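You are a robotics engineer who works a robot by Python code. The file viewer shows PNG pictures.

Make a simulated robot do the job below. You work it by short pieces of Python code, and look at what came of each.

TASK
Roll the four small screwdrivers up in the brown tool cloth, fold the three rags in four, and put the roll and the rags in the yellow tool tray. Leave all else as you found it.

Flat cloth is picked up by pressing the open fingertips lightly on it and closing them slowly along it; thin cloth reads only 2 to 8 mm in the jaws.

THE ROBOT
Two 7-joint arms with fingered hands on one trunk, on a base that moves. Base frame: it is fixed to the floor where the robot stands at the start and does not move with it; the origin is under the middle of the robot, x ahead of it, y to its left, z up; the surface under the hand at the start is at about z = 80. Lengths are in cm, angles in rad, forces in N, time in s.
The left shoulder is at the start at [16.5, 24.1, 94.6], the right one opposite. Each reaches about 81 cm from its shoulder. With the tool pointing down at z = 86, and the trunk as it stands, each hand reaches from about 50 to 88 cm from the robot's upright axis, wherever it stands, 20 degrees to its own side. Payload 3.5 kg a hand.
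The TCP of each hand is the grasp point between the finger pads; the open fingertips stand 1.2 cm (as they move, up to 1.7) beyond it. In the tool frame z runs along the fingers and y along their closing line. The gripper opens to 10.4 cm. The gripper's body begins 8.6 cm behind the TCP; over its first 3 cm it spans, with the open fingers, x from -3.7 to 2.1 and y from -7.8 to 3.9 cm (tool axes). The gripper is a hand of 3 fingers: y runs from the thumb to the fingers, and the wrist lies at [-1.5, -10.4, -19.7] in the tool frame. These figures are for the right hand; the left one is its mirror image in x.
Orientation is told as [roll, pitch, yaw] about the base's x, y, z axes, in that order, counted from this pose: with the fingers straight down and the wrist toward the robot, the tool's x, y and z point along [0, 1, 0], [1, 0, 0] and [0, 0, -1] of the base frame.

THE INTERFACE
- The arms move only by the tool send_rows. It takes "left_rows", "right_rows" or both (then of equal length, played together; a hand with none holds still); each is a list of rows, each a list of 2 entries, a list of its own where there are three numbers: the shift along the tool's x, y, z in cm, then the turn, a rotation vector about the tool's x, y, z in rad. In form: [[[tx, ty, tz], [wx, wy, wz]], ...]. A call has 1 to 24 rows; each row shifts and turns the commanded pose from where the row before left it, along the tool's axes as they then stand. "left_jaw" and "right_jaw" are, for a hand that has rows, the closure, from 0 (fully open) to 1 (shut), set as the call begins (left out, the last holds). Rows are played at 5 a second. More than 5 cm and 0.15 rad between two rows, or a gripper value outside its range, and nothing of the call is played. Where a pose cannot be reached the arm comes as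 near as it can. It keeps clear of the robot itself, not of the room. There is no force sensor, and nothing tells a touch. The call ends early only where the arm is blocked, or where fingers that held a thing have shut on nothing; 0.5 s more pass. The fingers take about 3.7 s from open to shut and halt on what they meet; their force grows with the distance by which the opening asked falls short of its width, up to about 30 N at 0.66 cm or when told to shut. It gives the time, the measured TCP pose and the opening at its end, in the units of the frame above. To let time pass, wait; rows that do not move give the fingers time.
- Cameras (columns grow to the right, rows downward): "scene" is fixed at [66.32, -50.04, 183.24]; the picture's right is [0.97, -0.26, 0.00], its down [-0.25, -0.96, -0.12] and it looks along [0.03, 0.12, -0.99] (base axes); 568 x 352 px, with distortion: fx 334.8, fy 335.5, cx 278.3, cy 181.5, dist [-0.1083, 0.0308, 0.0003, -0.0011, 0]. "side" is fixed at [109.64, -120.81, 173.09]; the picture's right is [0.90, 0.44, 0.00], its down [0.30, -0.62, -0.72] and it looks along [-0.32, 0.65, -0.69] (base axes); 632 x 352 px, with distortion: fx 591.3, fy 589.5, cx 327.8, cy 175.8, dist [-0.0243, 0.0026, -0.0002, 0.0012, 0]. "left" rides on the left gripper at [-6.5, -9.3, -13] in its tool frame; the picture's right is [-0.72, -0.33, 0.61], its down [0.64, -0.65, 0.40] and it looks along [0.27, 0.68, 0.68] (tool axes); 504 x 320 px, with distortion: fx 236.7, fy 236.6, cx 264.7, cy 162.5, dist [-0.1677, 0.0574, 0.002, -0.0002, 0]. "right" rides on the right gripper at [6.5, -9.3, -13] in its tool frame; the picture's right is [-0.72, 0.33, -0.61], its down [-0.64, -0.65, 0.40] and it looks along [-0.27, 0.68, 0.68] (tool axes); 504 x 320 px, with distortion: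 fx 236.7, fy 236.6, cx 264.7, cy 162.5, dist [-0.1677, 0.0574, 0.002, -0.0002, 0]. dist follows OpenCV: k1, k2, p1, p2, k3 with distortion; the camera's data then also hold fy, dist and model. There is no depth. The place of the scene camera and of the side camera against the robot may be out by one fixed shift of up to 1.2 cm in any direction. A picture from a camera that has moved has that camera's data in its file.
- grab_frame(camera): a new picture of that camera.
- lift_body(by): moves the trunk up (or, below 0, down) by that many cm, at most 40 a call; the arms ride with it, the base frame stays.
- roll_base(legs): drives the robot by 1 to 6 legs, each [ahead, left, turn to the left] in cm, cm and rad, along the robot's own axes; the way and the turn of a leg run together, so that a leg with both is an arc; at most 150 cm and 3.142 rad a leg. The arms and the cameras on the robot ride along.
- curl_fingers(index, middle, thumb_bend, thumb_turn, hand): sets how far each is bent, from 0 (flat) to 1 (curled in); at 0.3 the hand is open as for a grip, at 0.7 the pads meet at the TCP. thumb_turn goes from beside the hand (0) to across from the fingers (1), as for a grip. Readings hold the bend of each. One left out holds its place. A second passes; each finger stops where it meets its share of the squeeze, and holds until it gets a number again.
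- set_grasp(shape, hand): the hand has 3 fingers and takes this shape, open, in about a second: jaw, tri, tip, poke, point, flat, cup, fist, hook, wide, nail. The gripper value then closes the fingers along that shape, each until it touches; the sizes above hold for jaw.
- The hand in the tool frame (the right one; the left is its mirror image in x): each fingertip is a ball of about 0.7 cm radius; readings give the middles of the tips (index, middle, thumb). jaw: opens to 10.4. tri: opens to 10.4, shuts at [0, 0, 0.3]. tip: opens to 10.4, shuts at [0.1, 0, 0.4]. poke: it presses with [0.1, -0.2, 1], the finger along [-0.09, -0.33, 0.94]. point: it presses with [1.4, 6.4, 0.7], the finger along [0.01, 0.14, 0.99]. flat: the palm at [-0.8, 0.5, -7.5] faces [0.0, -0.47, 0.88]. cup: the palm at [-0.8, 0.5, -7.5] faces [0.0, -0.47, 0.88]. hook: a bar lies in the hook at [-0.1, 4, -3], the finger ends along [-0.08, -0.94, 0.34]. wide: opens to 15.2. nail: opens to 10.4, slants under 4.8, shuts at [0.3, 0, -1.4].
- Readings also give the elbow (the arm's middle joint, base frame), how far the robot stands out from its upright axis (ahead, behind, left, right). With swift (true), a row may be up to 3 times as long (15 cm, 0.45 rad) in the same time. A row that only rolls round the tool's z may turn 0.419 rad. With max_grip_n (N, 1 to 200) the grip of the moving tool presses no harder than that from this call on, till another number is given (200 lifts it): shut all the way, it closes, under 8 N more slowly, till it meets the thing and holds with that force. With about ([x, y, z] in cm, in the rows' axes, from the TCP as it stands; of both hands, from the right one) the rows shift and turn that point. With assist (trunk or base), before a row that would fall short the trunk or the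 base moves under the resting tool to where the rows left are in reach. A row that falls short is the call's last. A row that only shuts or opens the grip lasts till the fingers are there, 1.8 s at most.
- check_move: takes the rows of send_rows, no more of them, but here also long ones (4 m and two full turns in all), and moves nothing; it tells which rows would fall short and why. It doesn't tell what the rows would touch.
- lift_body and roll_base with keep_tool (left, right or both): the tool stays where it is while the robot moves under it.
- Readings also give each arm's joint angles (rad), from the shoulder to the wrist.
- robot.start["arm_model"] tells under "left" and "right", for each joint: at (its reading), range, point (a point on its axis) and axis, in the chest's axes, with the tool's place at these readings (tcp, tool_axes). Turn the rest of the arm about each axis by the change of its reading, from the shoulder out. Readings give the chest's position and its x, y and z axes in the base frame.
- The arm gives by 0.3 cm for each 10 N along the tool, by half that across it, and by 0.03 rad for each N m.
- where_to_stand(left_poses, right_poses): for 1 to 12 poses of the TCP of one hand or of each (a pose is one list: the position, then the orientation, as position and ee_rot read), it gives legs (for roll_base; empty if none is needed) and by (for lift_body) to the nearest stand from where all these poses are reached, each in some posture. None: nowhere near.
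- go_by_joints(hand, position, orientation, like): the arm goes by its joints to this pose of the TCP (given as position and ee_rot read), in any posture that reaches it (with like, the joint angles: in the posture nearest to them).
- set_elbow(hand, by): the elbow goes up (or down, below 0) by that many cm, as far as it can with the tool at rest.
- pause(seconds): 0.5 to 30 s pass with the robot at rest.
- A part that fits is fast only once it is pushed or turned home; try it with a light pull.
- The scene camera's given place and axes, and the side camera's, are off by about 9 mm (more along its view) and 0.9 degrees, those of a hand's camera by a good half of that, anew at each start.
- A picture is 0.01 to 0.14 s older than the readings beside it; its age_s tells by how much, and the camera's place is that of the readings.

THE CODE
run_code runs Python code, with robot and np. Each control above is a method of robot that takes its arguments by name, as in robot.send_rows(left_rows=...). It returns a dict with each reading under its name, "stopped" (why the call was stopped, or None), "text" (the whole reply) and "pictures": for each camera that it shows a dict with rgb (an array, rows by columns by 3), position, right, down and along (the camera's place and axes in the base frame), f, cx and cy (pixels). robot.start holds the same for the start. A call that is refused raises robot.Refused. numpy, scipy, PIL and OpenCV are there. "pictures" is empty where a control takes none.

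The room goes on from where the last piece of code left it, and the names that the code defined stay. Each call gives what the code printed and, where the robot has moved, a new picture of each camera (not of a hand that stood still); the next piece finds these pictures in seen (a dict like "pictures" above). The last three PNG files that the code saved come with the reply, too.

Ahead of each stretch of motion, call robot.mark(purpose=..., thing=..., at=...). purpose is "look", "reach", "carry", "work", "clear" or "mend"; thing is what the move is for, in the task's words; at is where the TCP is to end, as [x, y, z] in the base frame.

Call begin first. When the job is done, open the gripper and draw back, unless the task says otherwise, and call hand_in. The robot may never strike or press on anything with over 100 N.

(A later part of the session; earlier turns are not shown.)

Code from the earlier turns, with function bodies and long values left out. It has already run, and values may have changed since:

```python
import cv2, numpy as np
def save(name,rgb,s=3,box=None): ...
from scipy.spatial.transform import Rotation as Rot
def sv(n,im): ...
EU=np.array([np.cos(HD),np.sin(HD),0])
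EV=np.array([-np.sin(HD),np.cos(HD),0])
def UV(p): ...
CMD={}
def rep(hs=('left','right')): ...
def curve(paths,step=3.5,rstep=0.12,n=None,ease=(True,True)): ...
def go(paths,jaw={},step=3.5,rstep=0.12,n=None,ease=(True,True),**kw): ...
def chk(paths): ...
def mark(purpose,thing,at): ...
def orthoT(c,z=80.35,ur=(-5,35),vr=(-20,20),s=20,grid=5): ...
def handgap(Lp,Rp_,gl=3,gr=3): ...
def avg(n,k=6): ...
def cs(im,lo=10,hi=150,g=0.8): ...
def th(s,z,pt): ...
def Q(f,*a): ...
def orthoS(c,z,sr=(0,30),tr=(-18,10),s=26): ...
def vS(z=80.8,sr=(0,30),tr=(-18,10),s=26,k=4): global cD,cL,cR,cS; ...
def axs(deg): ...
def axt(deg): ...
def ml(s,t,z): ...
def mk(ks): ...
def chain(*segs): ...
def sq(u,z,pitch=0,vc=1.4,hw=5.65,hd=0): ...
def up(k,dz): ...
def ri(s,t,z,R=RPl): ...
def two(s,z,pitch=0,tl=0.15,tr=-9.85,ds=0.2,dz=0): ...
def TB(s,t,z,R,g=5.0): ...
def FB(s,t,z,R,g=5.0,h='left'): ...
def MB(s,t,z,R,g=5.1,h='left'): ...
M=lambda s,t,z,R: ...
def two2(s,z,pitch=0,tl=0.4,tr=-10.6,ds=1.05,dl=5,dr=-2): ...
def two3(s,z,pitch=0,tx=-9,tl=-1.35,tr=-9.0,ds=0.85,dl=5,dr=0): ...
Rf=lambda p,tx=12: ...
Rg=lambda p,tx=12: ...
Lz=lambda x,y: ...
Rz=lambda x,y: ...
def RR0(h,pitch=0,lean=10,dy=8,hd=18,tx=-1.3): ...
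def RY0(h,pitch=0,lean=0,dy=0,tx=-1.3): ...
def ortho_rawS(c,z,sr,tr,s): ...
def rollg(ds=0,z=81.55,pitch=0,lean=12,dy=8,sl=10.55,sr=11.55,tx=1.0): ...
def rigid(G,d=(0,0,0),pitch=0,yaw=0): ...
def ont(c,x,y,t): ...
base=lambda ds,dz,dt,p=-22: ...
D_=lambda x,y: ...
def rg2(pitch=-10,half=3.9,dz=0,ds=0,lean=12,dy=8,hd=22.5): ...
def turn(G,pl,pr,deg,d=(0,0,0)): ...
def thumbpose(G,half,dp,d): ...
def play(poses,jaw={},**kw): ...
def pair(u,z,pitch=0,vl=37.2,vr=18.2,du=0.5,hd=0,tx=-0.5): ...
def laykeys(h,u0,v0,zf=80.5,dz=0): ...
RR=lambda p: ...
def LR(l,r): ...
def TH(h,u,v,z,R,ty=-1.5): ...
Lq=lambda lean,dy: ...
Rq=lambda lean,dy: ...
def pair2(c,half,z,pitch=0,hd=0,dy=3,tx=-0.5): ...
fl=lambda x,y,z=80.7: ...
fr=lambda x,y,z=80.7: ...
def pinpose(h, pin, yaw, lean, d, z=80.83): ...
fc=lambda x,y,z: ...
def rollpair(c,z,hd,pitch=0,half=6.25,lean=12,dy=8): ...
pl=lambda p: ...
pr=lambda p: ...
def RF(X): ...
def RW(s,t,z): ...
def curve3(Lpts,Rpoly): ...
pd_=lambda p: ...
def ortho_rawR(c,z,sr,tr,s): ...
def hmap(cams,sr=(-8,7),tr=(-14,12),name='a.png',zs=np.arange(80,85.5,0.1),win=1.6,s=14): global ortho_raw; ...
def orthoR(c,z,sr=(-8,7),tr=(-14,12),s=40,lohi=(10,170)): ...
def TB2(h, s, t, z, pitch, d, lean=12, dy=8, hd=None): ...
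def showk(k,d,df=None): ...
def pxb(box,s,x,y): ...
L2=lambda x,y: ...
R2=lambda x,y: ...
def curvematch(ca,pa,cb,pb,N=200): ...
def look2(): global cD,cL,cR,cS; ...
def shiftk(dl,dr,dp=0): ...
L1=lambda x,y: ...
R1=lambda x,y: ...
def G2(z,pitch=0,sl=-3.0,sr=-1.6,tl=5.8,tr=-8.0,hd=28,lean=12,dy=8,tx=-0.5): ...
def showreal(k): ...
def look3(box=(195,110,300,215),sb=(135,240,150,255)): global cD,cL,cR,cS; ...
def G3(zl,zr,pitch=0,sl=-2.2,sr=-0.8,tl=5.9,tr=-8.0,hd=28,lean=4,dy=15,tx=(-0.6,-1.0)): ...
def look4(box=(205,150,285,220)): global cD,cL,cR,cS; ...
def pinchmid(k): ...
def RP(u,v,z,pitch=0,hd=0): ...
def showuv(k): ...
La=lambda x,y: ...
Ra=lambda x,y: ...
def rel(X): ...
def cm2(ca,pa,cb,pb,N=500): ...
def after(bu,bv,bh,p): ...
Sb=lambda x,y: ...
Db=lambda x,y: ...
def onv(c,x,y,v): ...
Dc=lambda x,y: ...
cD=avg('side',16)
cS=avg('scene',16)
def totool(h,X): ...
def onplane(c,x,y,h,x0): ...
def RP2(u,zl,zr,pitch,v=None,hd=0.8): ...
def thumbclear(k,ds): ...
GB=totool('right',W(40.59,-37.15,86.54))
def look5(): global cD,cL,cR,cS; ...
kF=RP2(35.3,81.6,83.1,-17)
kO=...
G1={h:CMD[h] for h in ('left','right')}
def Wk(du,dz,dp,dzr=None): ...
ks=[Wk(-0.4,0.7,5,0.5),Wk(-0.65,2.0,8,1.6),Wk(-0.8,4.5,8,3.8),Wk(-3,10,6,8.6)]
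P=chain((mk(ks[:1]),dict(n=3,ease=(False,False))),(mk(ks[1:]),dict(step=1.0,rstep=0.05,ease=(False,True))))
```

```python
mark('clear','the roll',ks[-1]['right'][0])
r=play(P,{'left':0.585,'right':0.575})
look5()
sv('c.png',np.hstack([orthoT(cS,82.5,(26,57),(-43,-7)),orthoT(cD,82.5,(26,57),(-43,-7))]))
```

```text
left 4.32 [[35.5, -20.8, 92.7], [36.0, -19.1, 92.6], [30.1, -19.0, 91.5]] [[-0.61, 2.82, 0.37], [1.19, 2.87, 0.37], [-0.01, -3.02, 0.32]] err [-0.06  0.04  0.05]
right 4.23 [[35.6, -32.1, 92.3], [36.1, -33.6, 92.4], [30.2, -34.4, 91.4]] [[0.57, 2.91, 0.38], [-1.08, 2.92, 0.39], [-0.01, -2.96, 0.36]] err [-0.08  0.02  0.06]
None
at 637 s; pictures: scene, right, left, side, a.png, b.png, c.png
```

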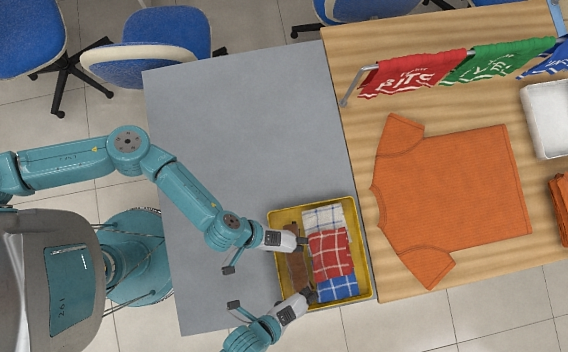

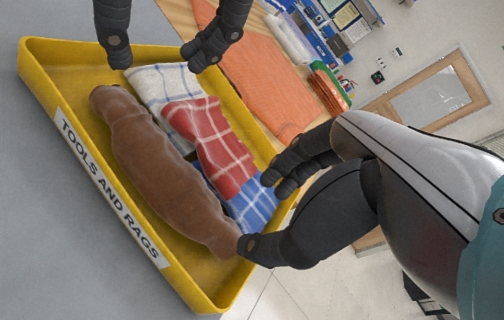

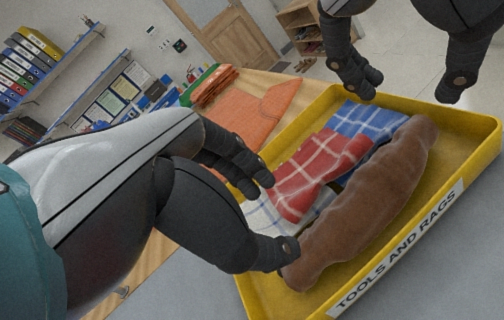

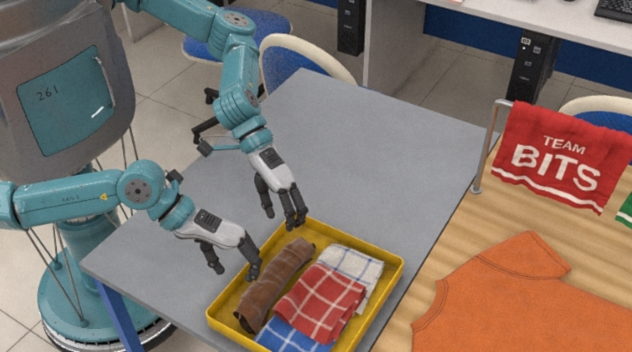

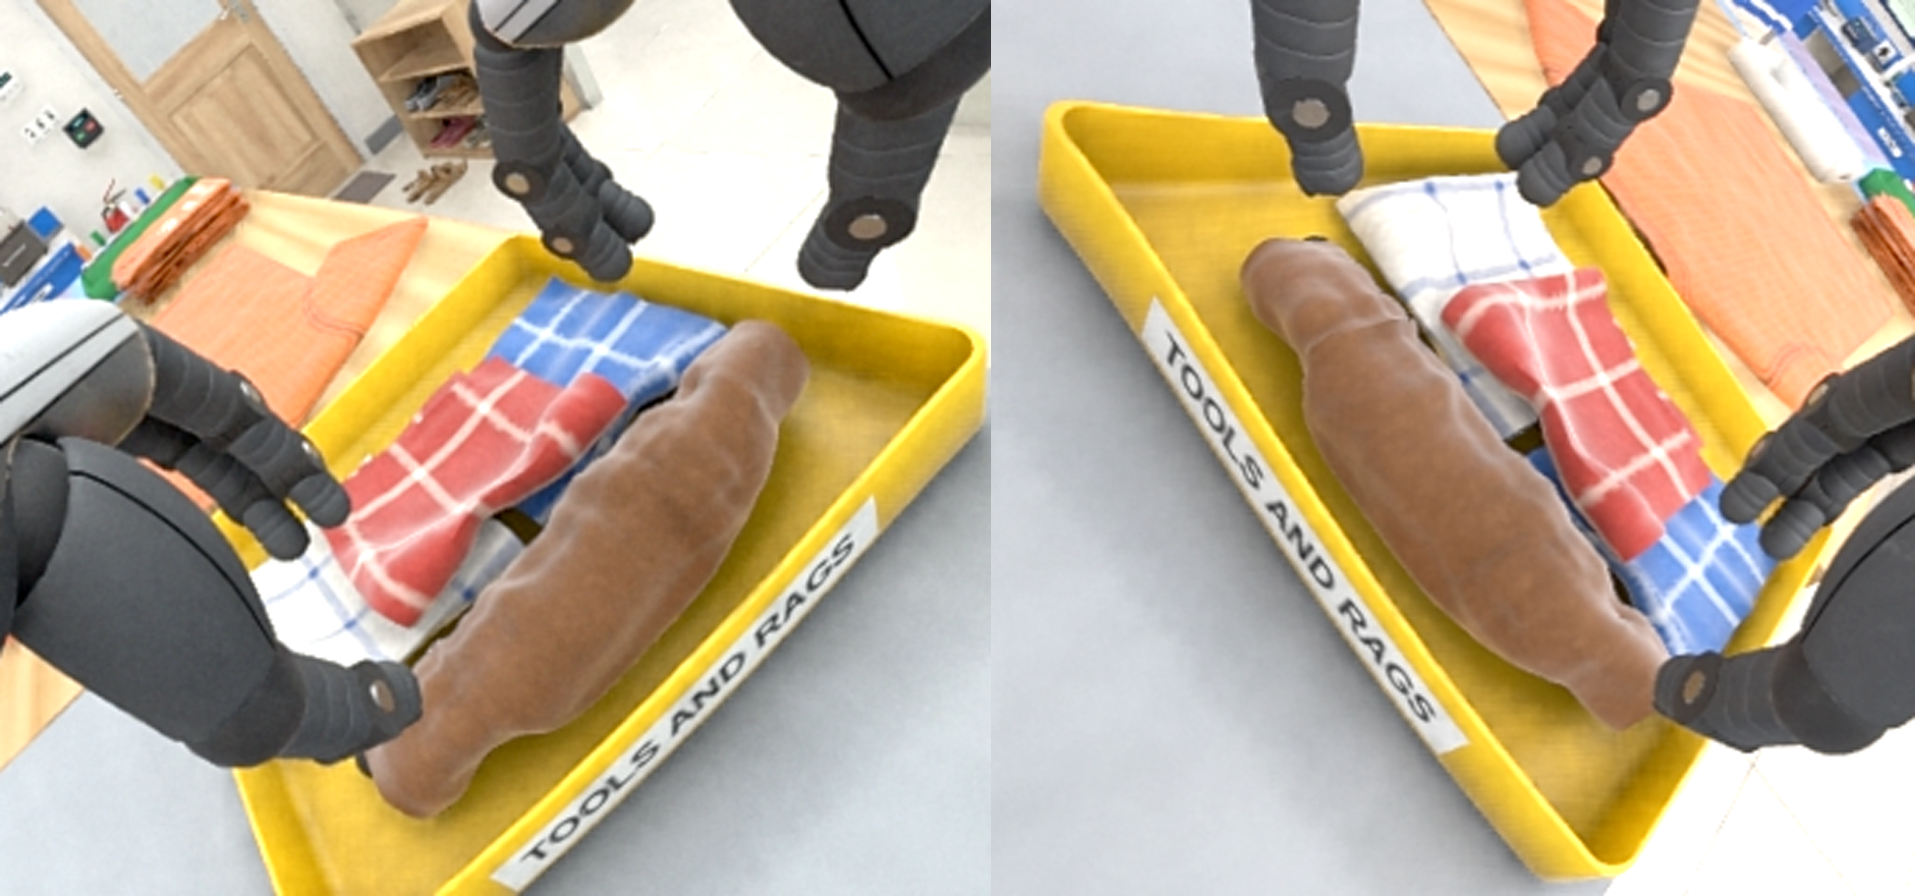

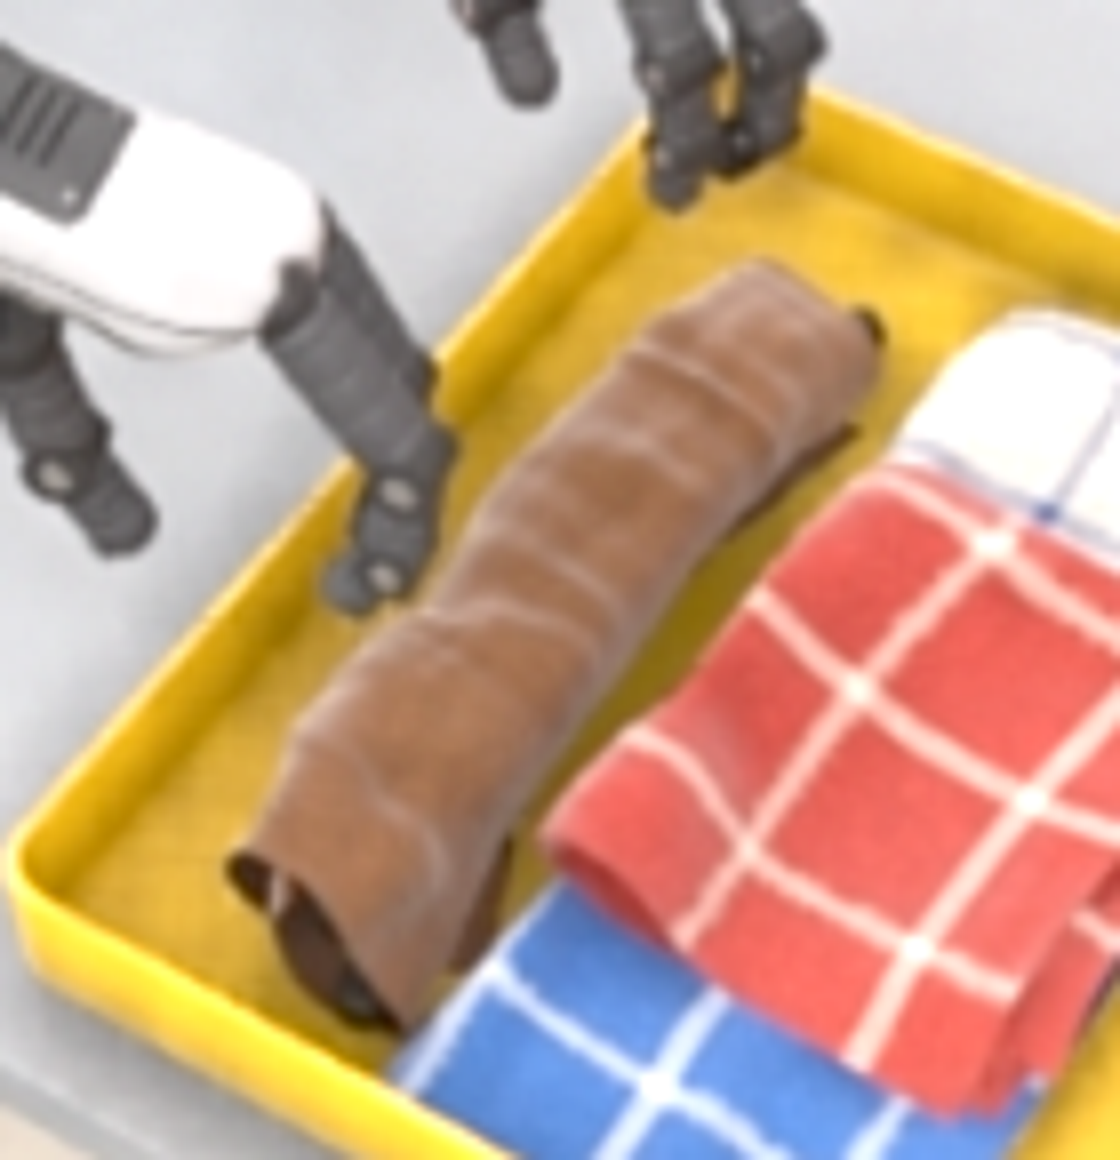

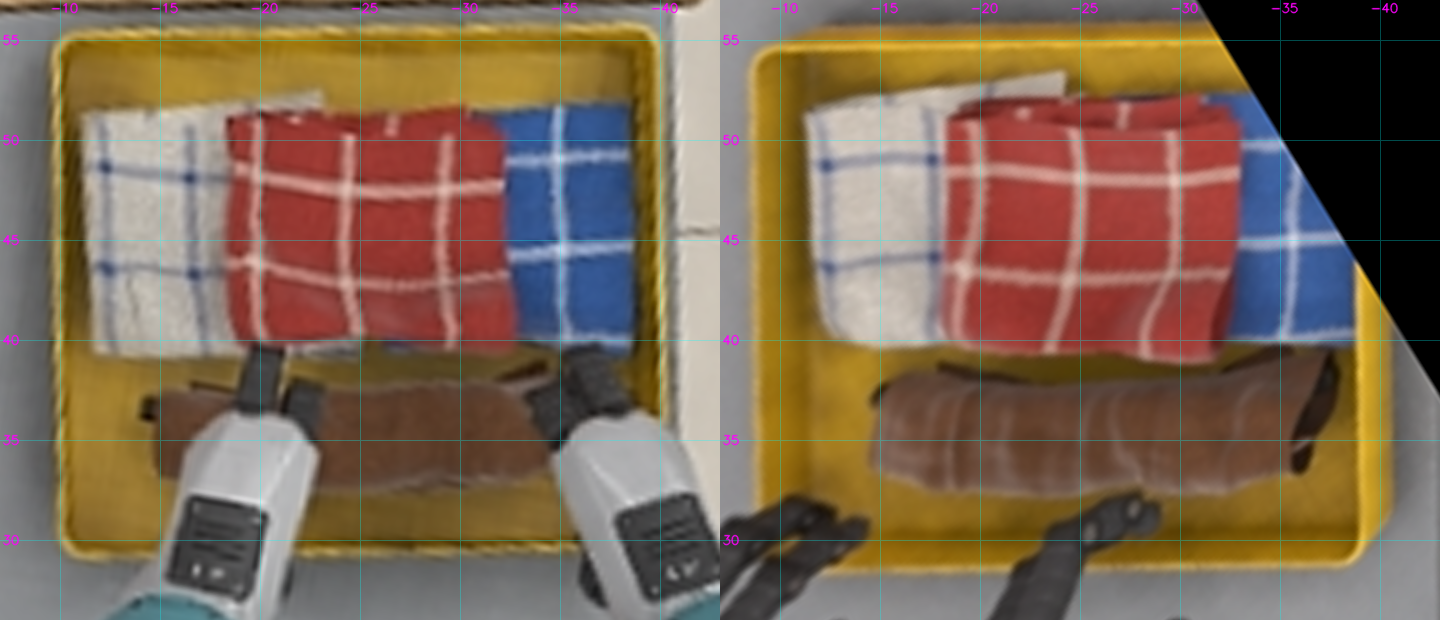

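```python
def Bk(du,dv,dz,dp):
    return {h:(CMD[h][0]+EU*du+EV*dv*(1 if h=='left' else -0.3)+np.array([0,0,dz]),Rot.from_rotvec(EV*np.radians(dp)).as_matrix()@CMD[h][1]) for h in ('left','right')}
ks=[Bk(-4,1.5,4,-4),Bk(-15,6,10,-14)]
P=curve(mk(ks),step=2.0,rstep=0.06)
print(len(P['left']),min(handgap(a,b,5,5)[0] for a,b in zip(P['left'],P['right'])))
if 'every row' in chk(P)['text']:
    mark('clear','the roll and the rags',ks[-1]['right'][0])
    r=play(P,{'left':0,'right':0});rep()
    cS=avg('scene',12);cD=avg('side',12)
    sv('a.png',np.hstack([orthoT(cS,82.5,(26,57),(-43,-7)),orthoT(cD,82.5,(26,57),(-43,-7))]))
    sv('b.png',np.vstack([cv2.resize(robot.start['pictures']['scene']['rgb'],None,fx=2,fy=2,interpolation=cv2.INTER_CUBIC),cv2.resize(cS['rgb'],None,fx=2,fy=2,interpolation=cv2.INTER_CUBIC)]))
    save('c.png',cs(cD['rgb'],5,150),22,(225,295,275,345))
```

```text
12 2.9
every row is in reach
left fingertips at the last pose, as now bent (base frame): [[55.3, -52.1, 103.3], [56.0, -50.6, 103.3], [50.5, -49.9, 100.8]]
right fingertips at the last pose, as now bent (base frame): [[53.6, -71.1, 102.8], [54.0, -72.7, 103.1], [48.4, -73.0, 100.7]]
t 639.9 stopped: None base [-1.14, -51.22, -0.144] chest [4.18, -52.15, 117.23]
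  left uvz [ 17.96 -13.59 102.43] err [-0.02  0.07  0.05] rot err 0.004 w 9.8 elbow [35.6, -15.6, 108.5] q [ 1.35  0.67 -1.21  2.24  0.38 -1.44  1.23]
     tips [[22.86, -15.39, 104.73], [23.5, -13.83, 104.6], [12.85, -12.47, 99.78]] tool [[-0.62, 5.67, 0.21], [1.06, 5.85, 0.36], [-0.08, -5.86, 0.12]] bend [0.31, 0.3, 0.33, 0.97]
  right uvz [ 18.02 -35.32 102.22] err [-0.01 -0.02  0.04] rot err 0.003 w 9.48 elbow [21.3, -98.9, 109.2] q [ 1.33  0.8  -1.14  2.21  0.5  -1.32  0.92]
     tips [[23.02, -33.08, 104.13], [23.55, -34.59, 104.33], [12.83, -37.08, 99.88]] tool [[0.53, 5.78, 0.29], [-1.08, 5.86, 0.36], [0.05, -5.95, 0.02]] bend [0.32, 0.3, 0.35, 0.97]
at 641 s; pictures: scene, right, left, side, a.png, b.png, c.png
```

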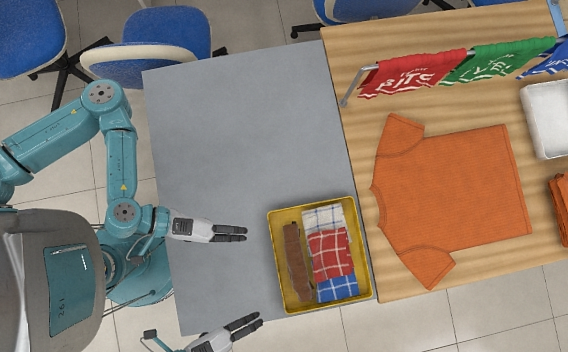

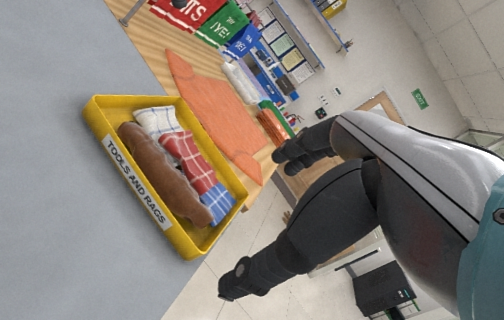

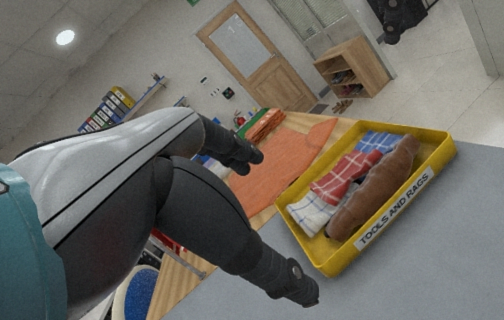

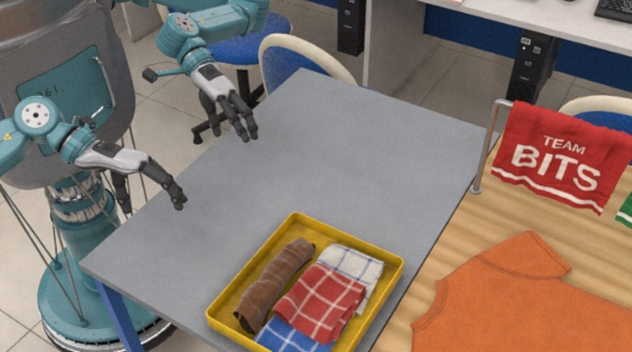

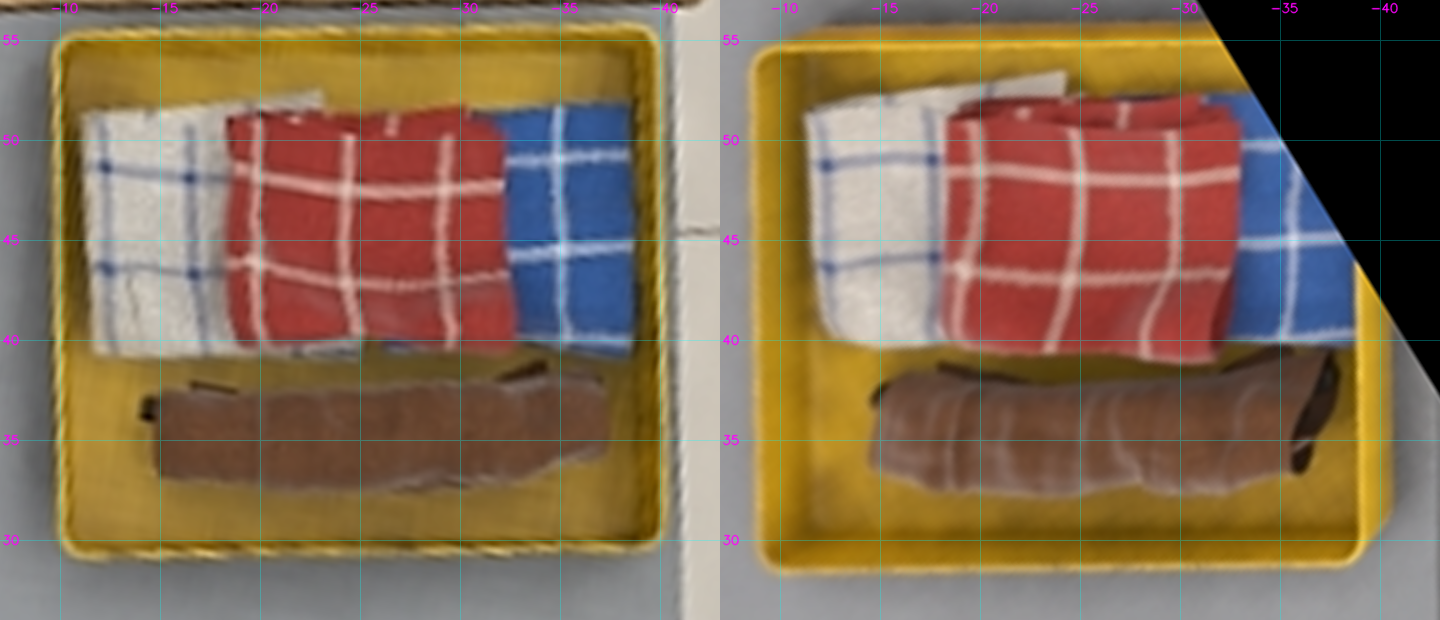

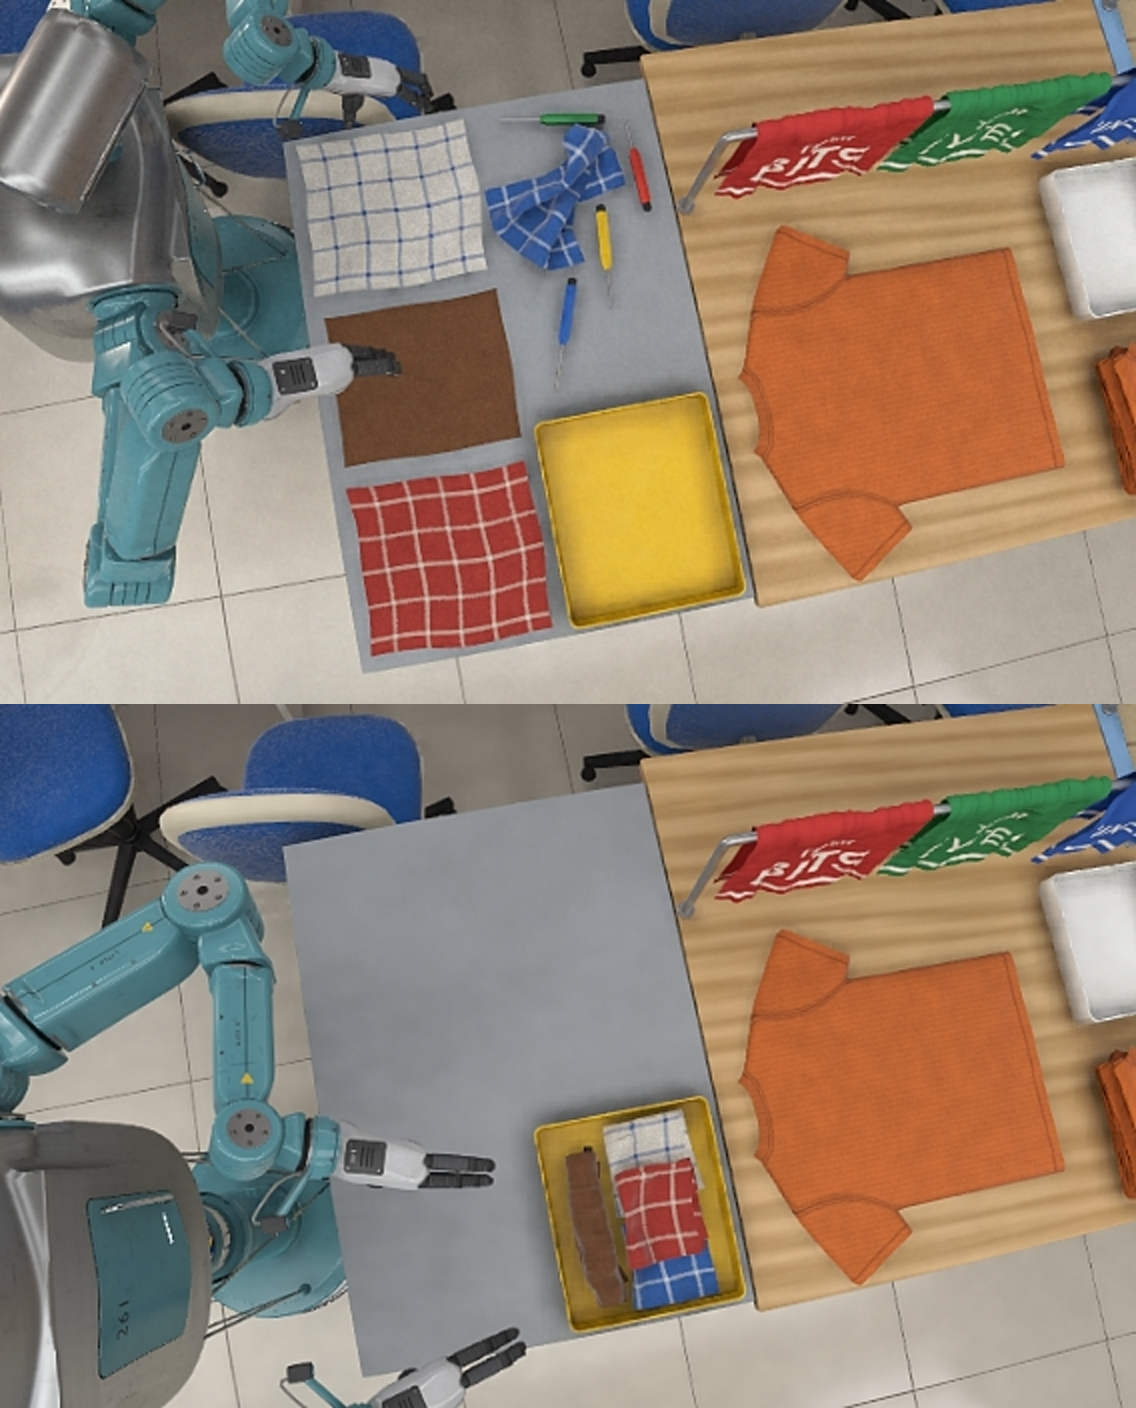

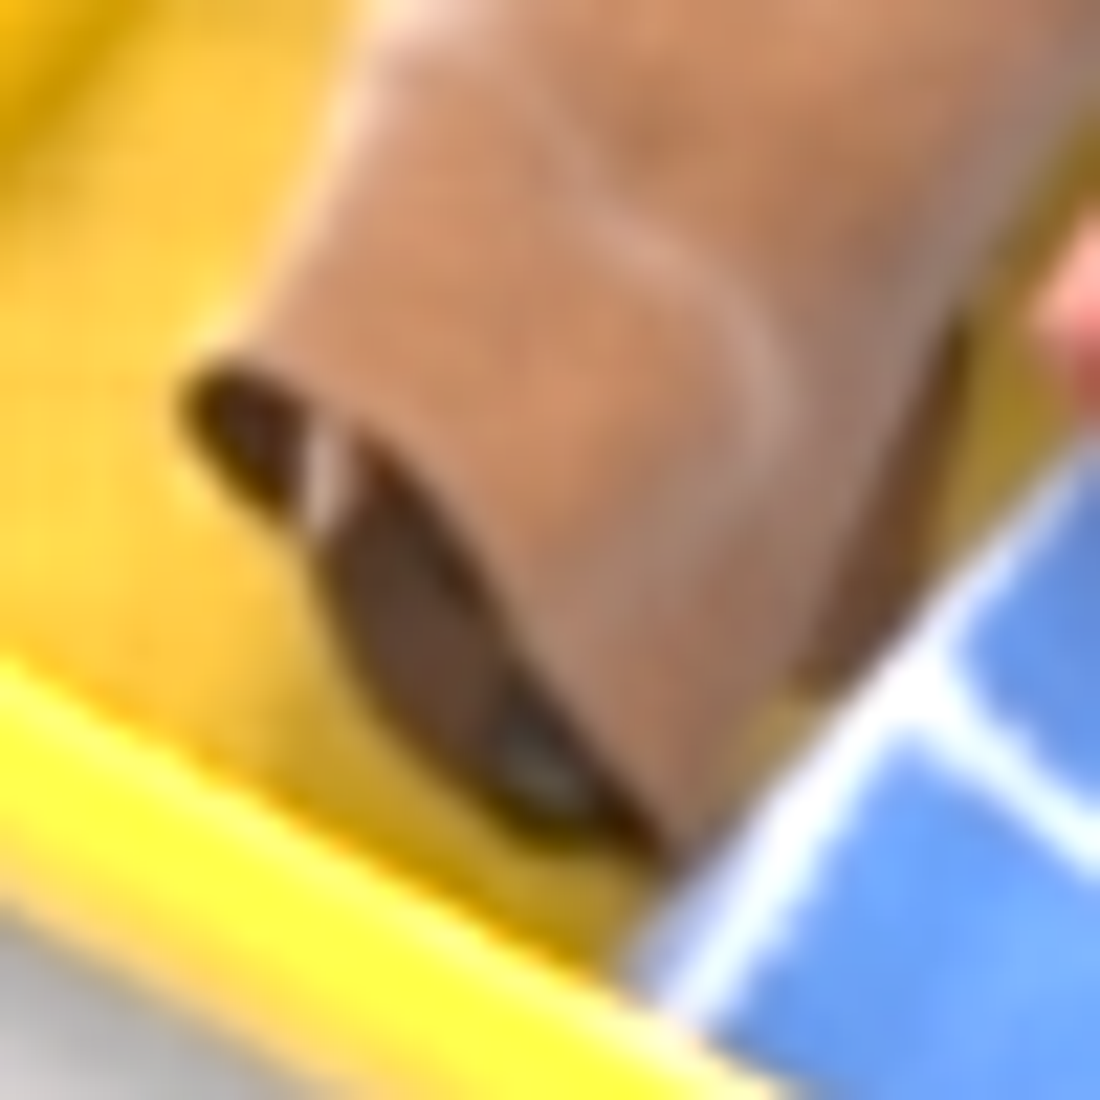

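```python
outs=[]
for n,c in (('scene',cS),('side',cD)):
    a0=cv2.GaussianBlur(robot.start['pictures'][n]['rgb'].astype(np.float32),(0,0),0.8);b0_=cv2.GaussianBlur(avg(n,8)['rgb'].astype(np.float32),(0,0),0.8)
    d=np.clip(np.abs(a0-b0_*np.median(a0/(b0_+1e-3))).max(2)*4,0,255).astype(np.uint8)
    outs.append(cv2.resize(np.dstack([d]*3),(1264,704)))
sv('a.png',np.vstack(outs))
save('b.png',cs(avg('left',10)['rgb'],5,150),6,(265,110,470,290))
```

```text
at 645 s; pictures: a.png, b.png
```

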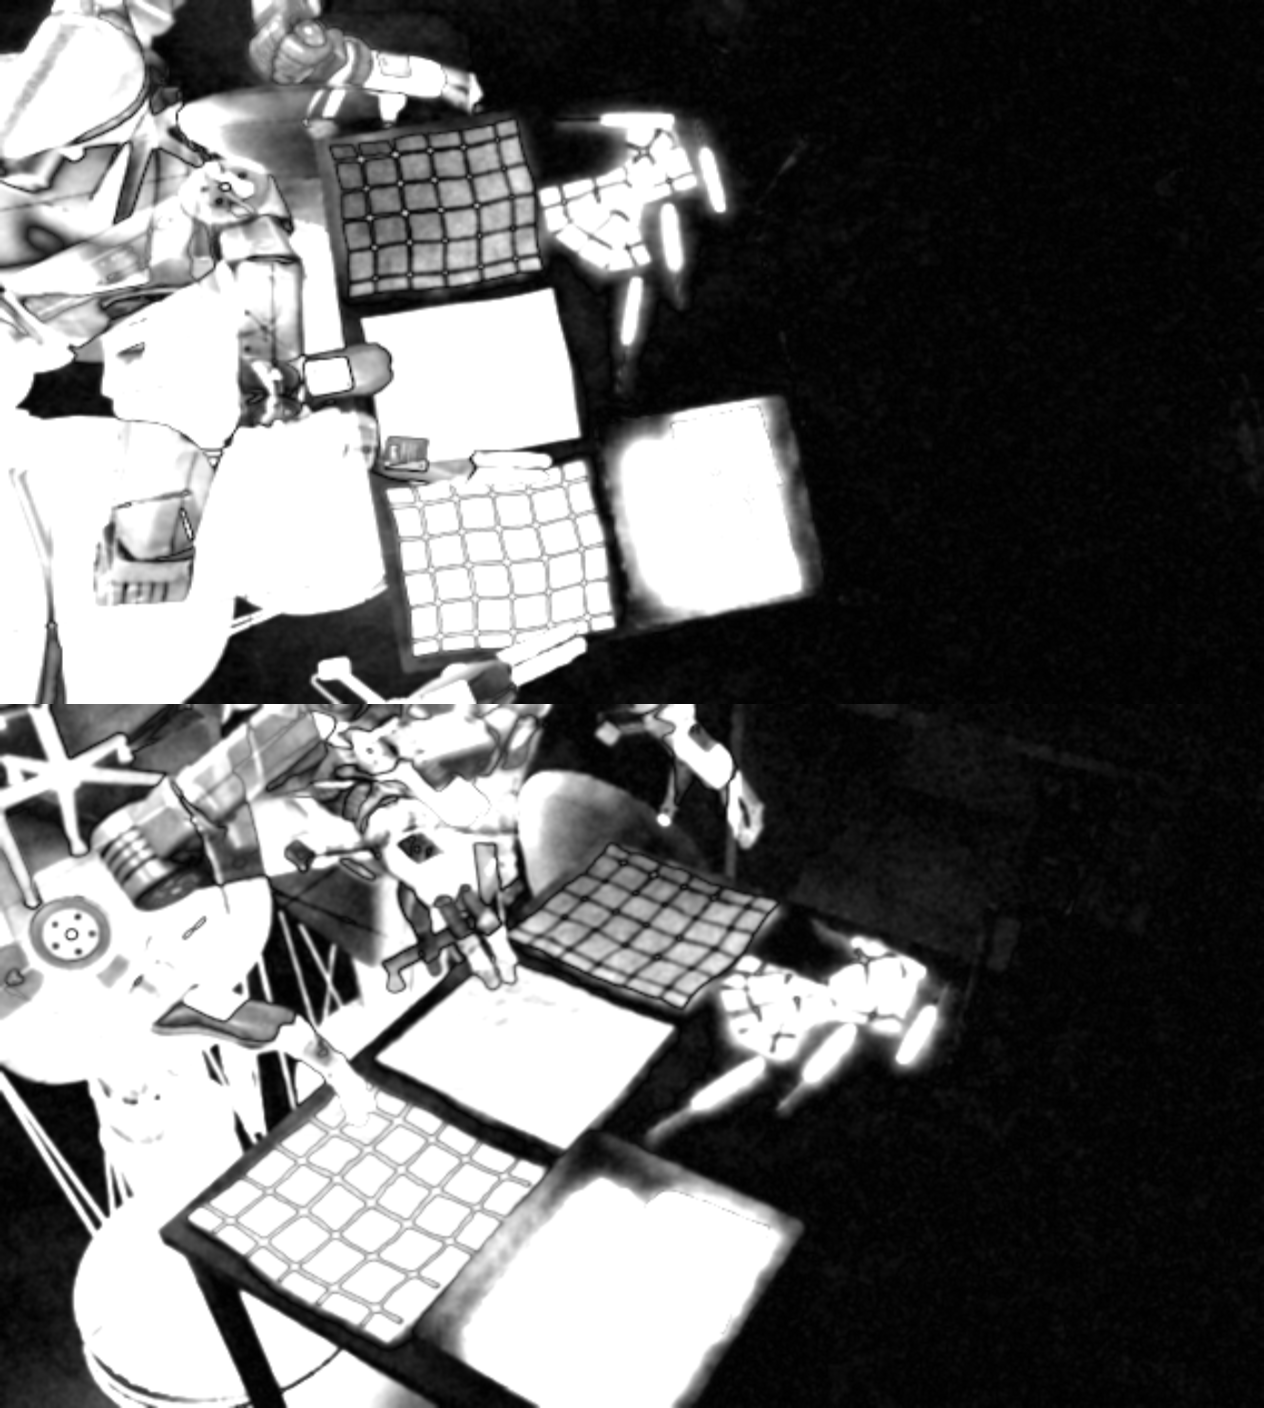

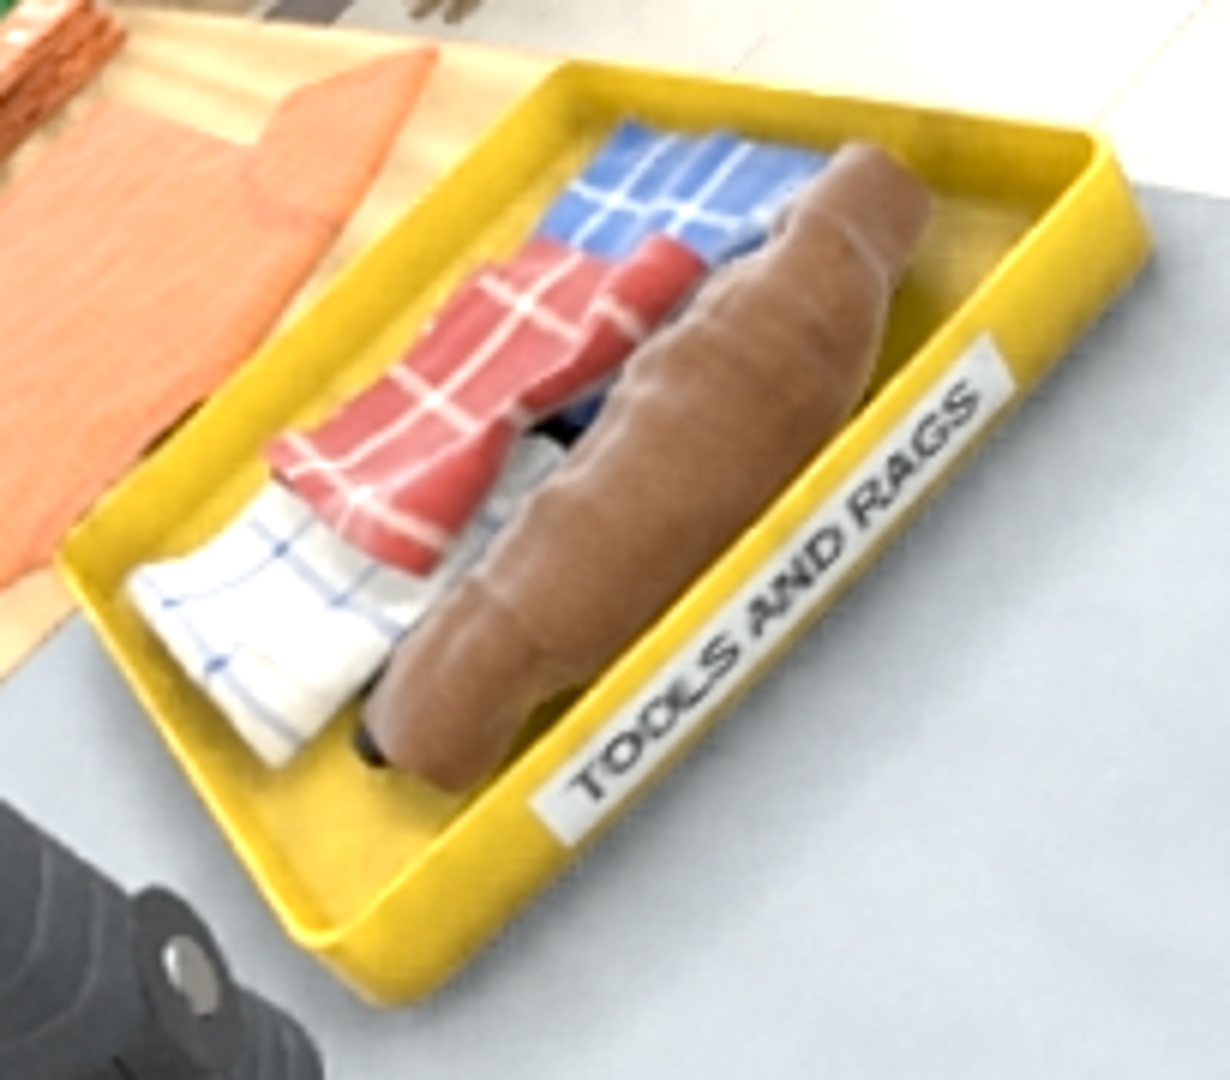

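Request:
hand_in()

```text
Handed in.
```

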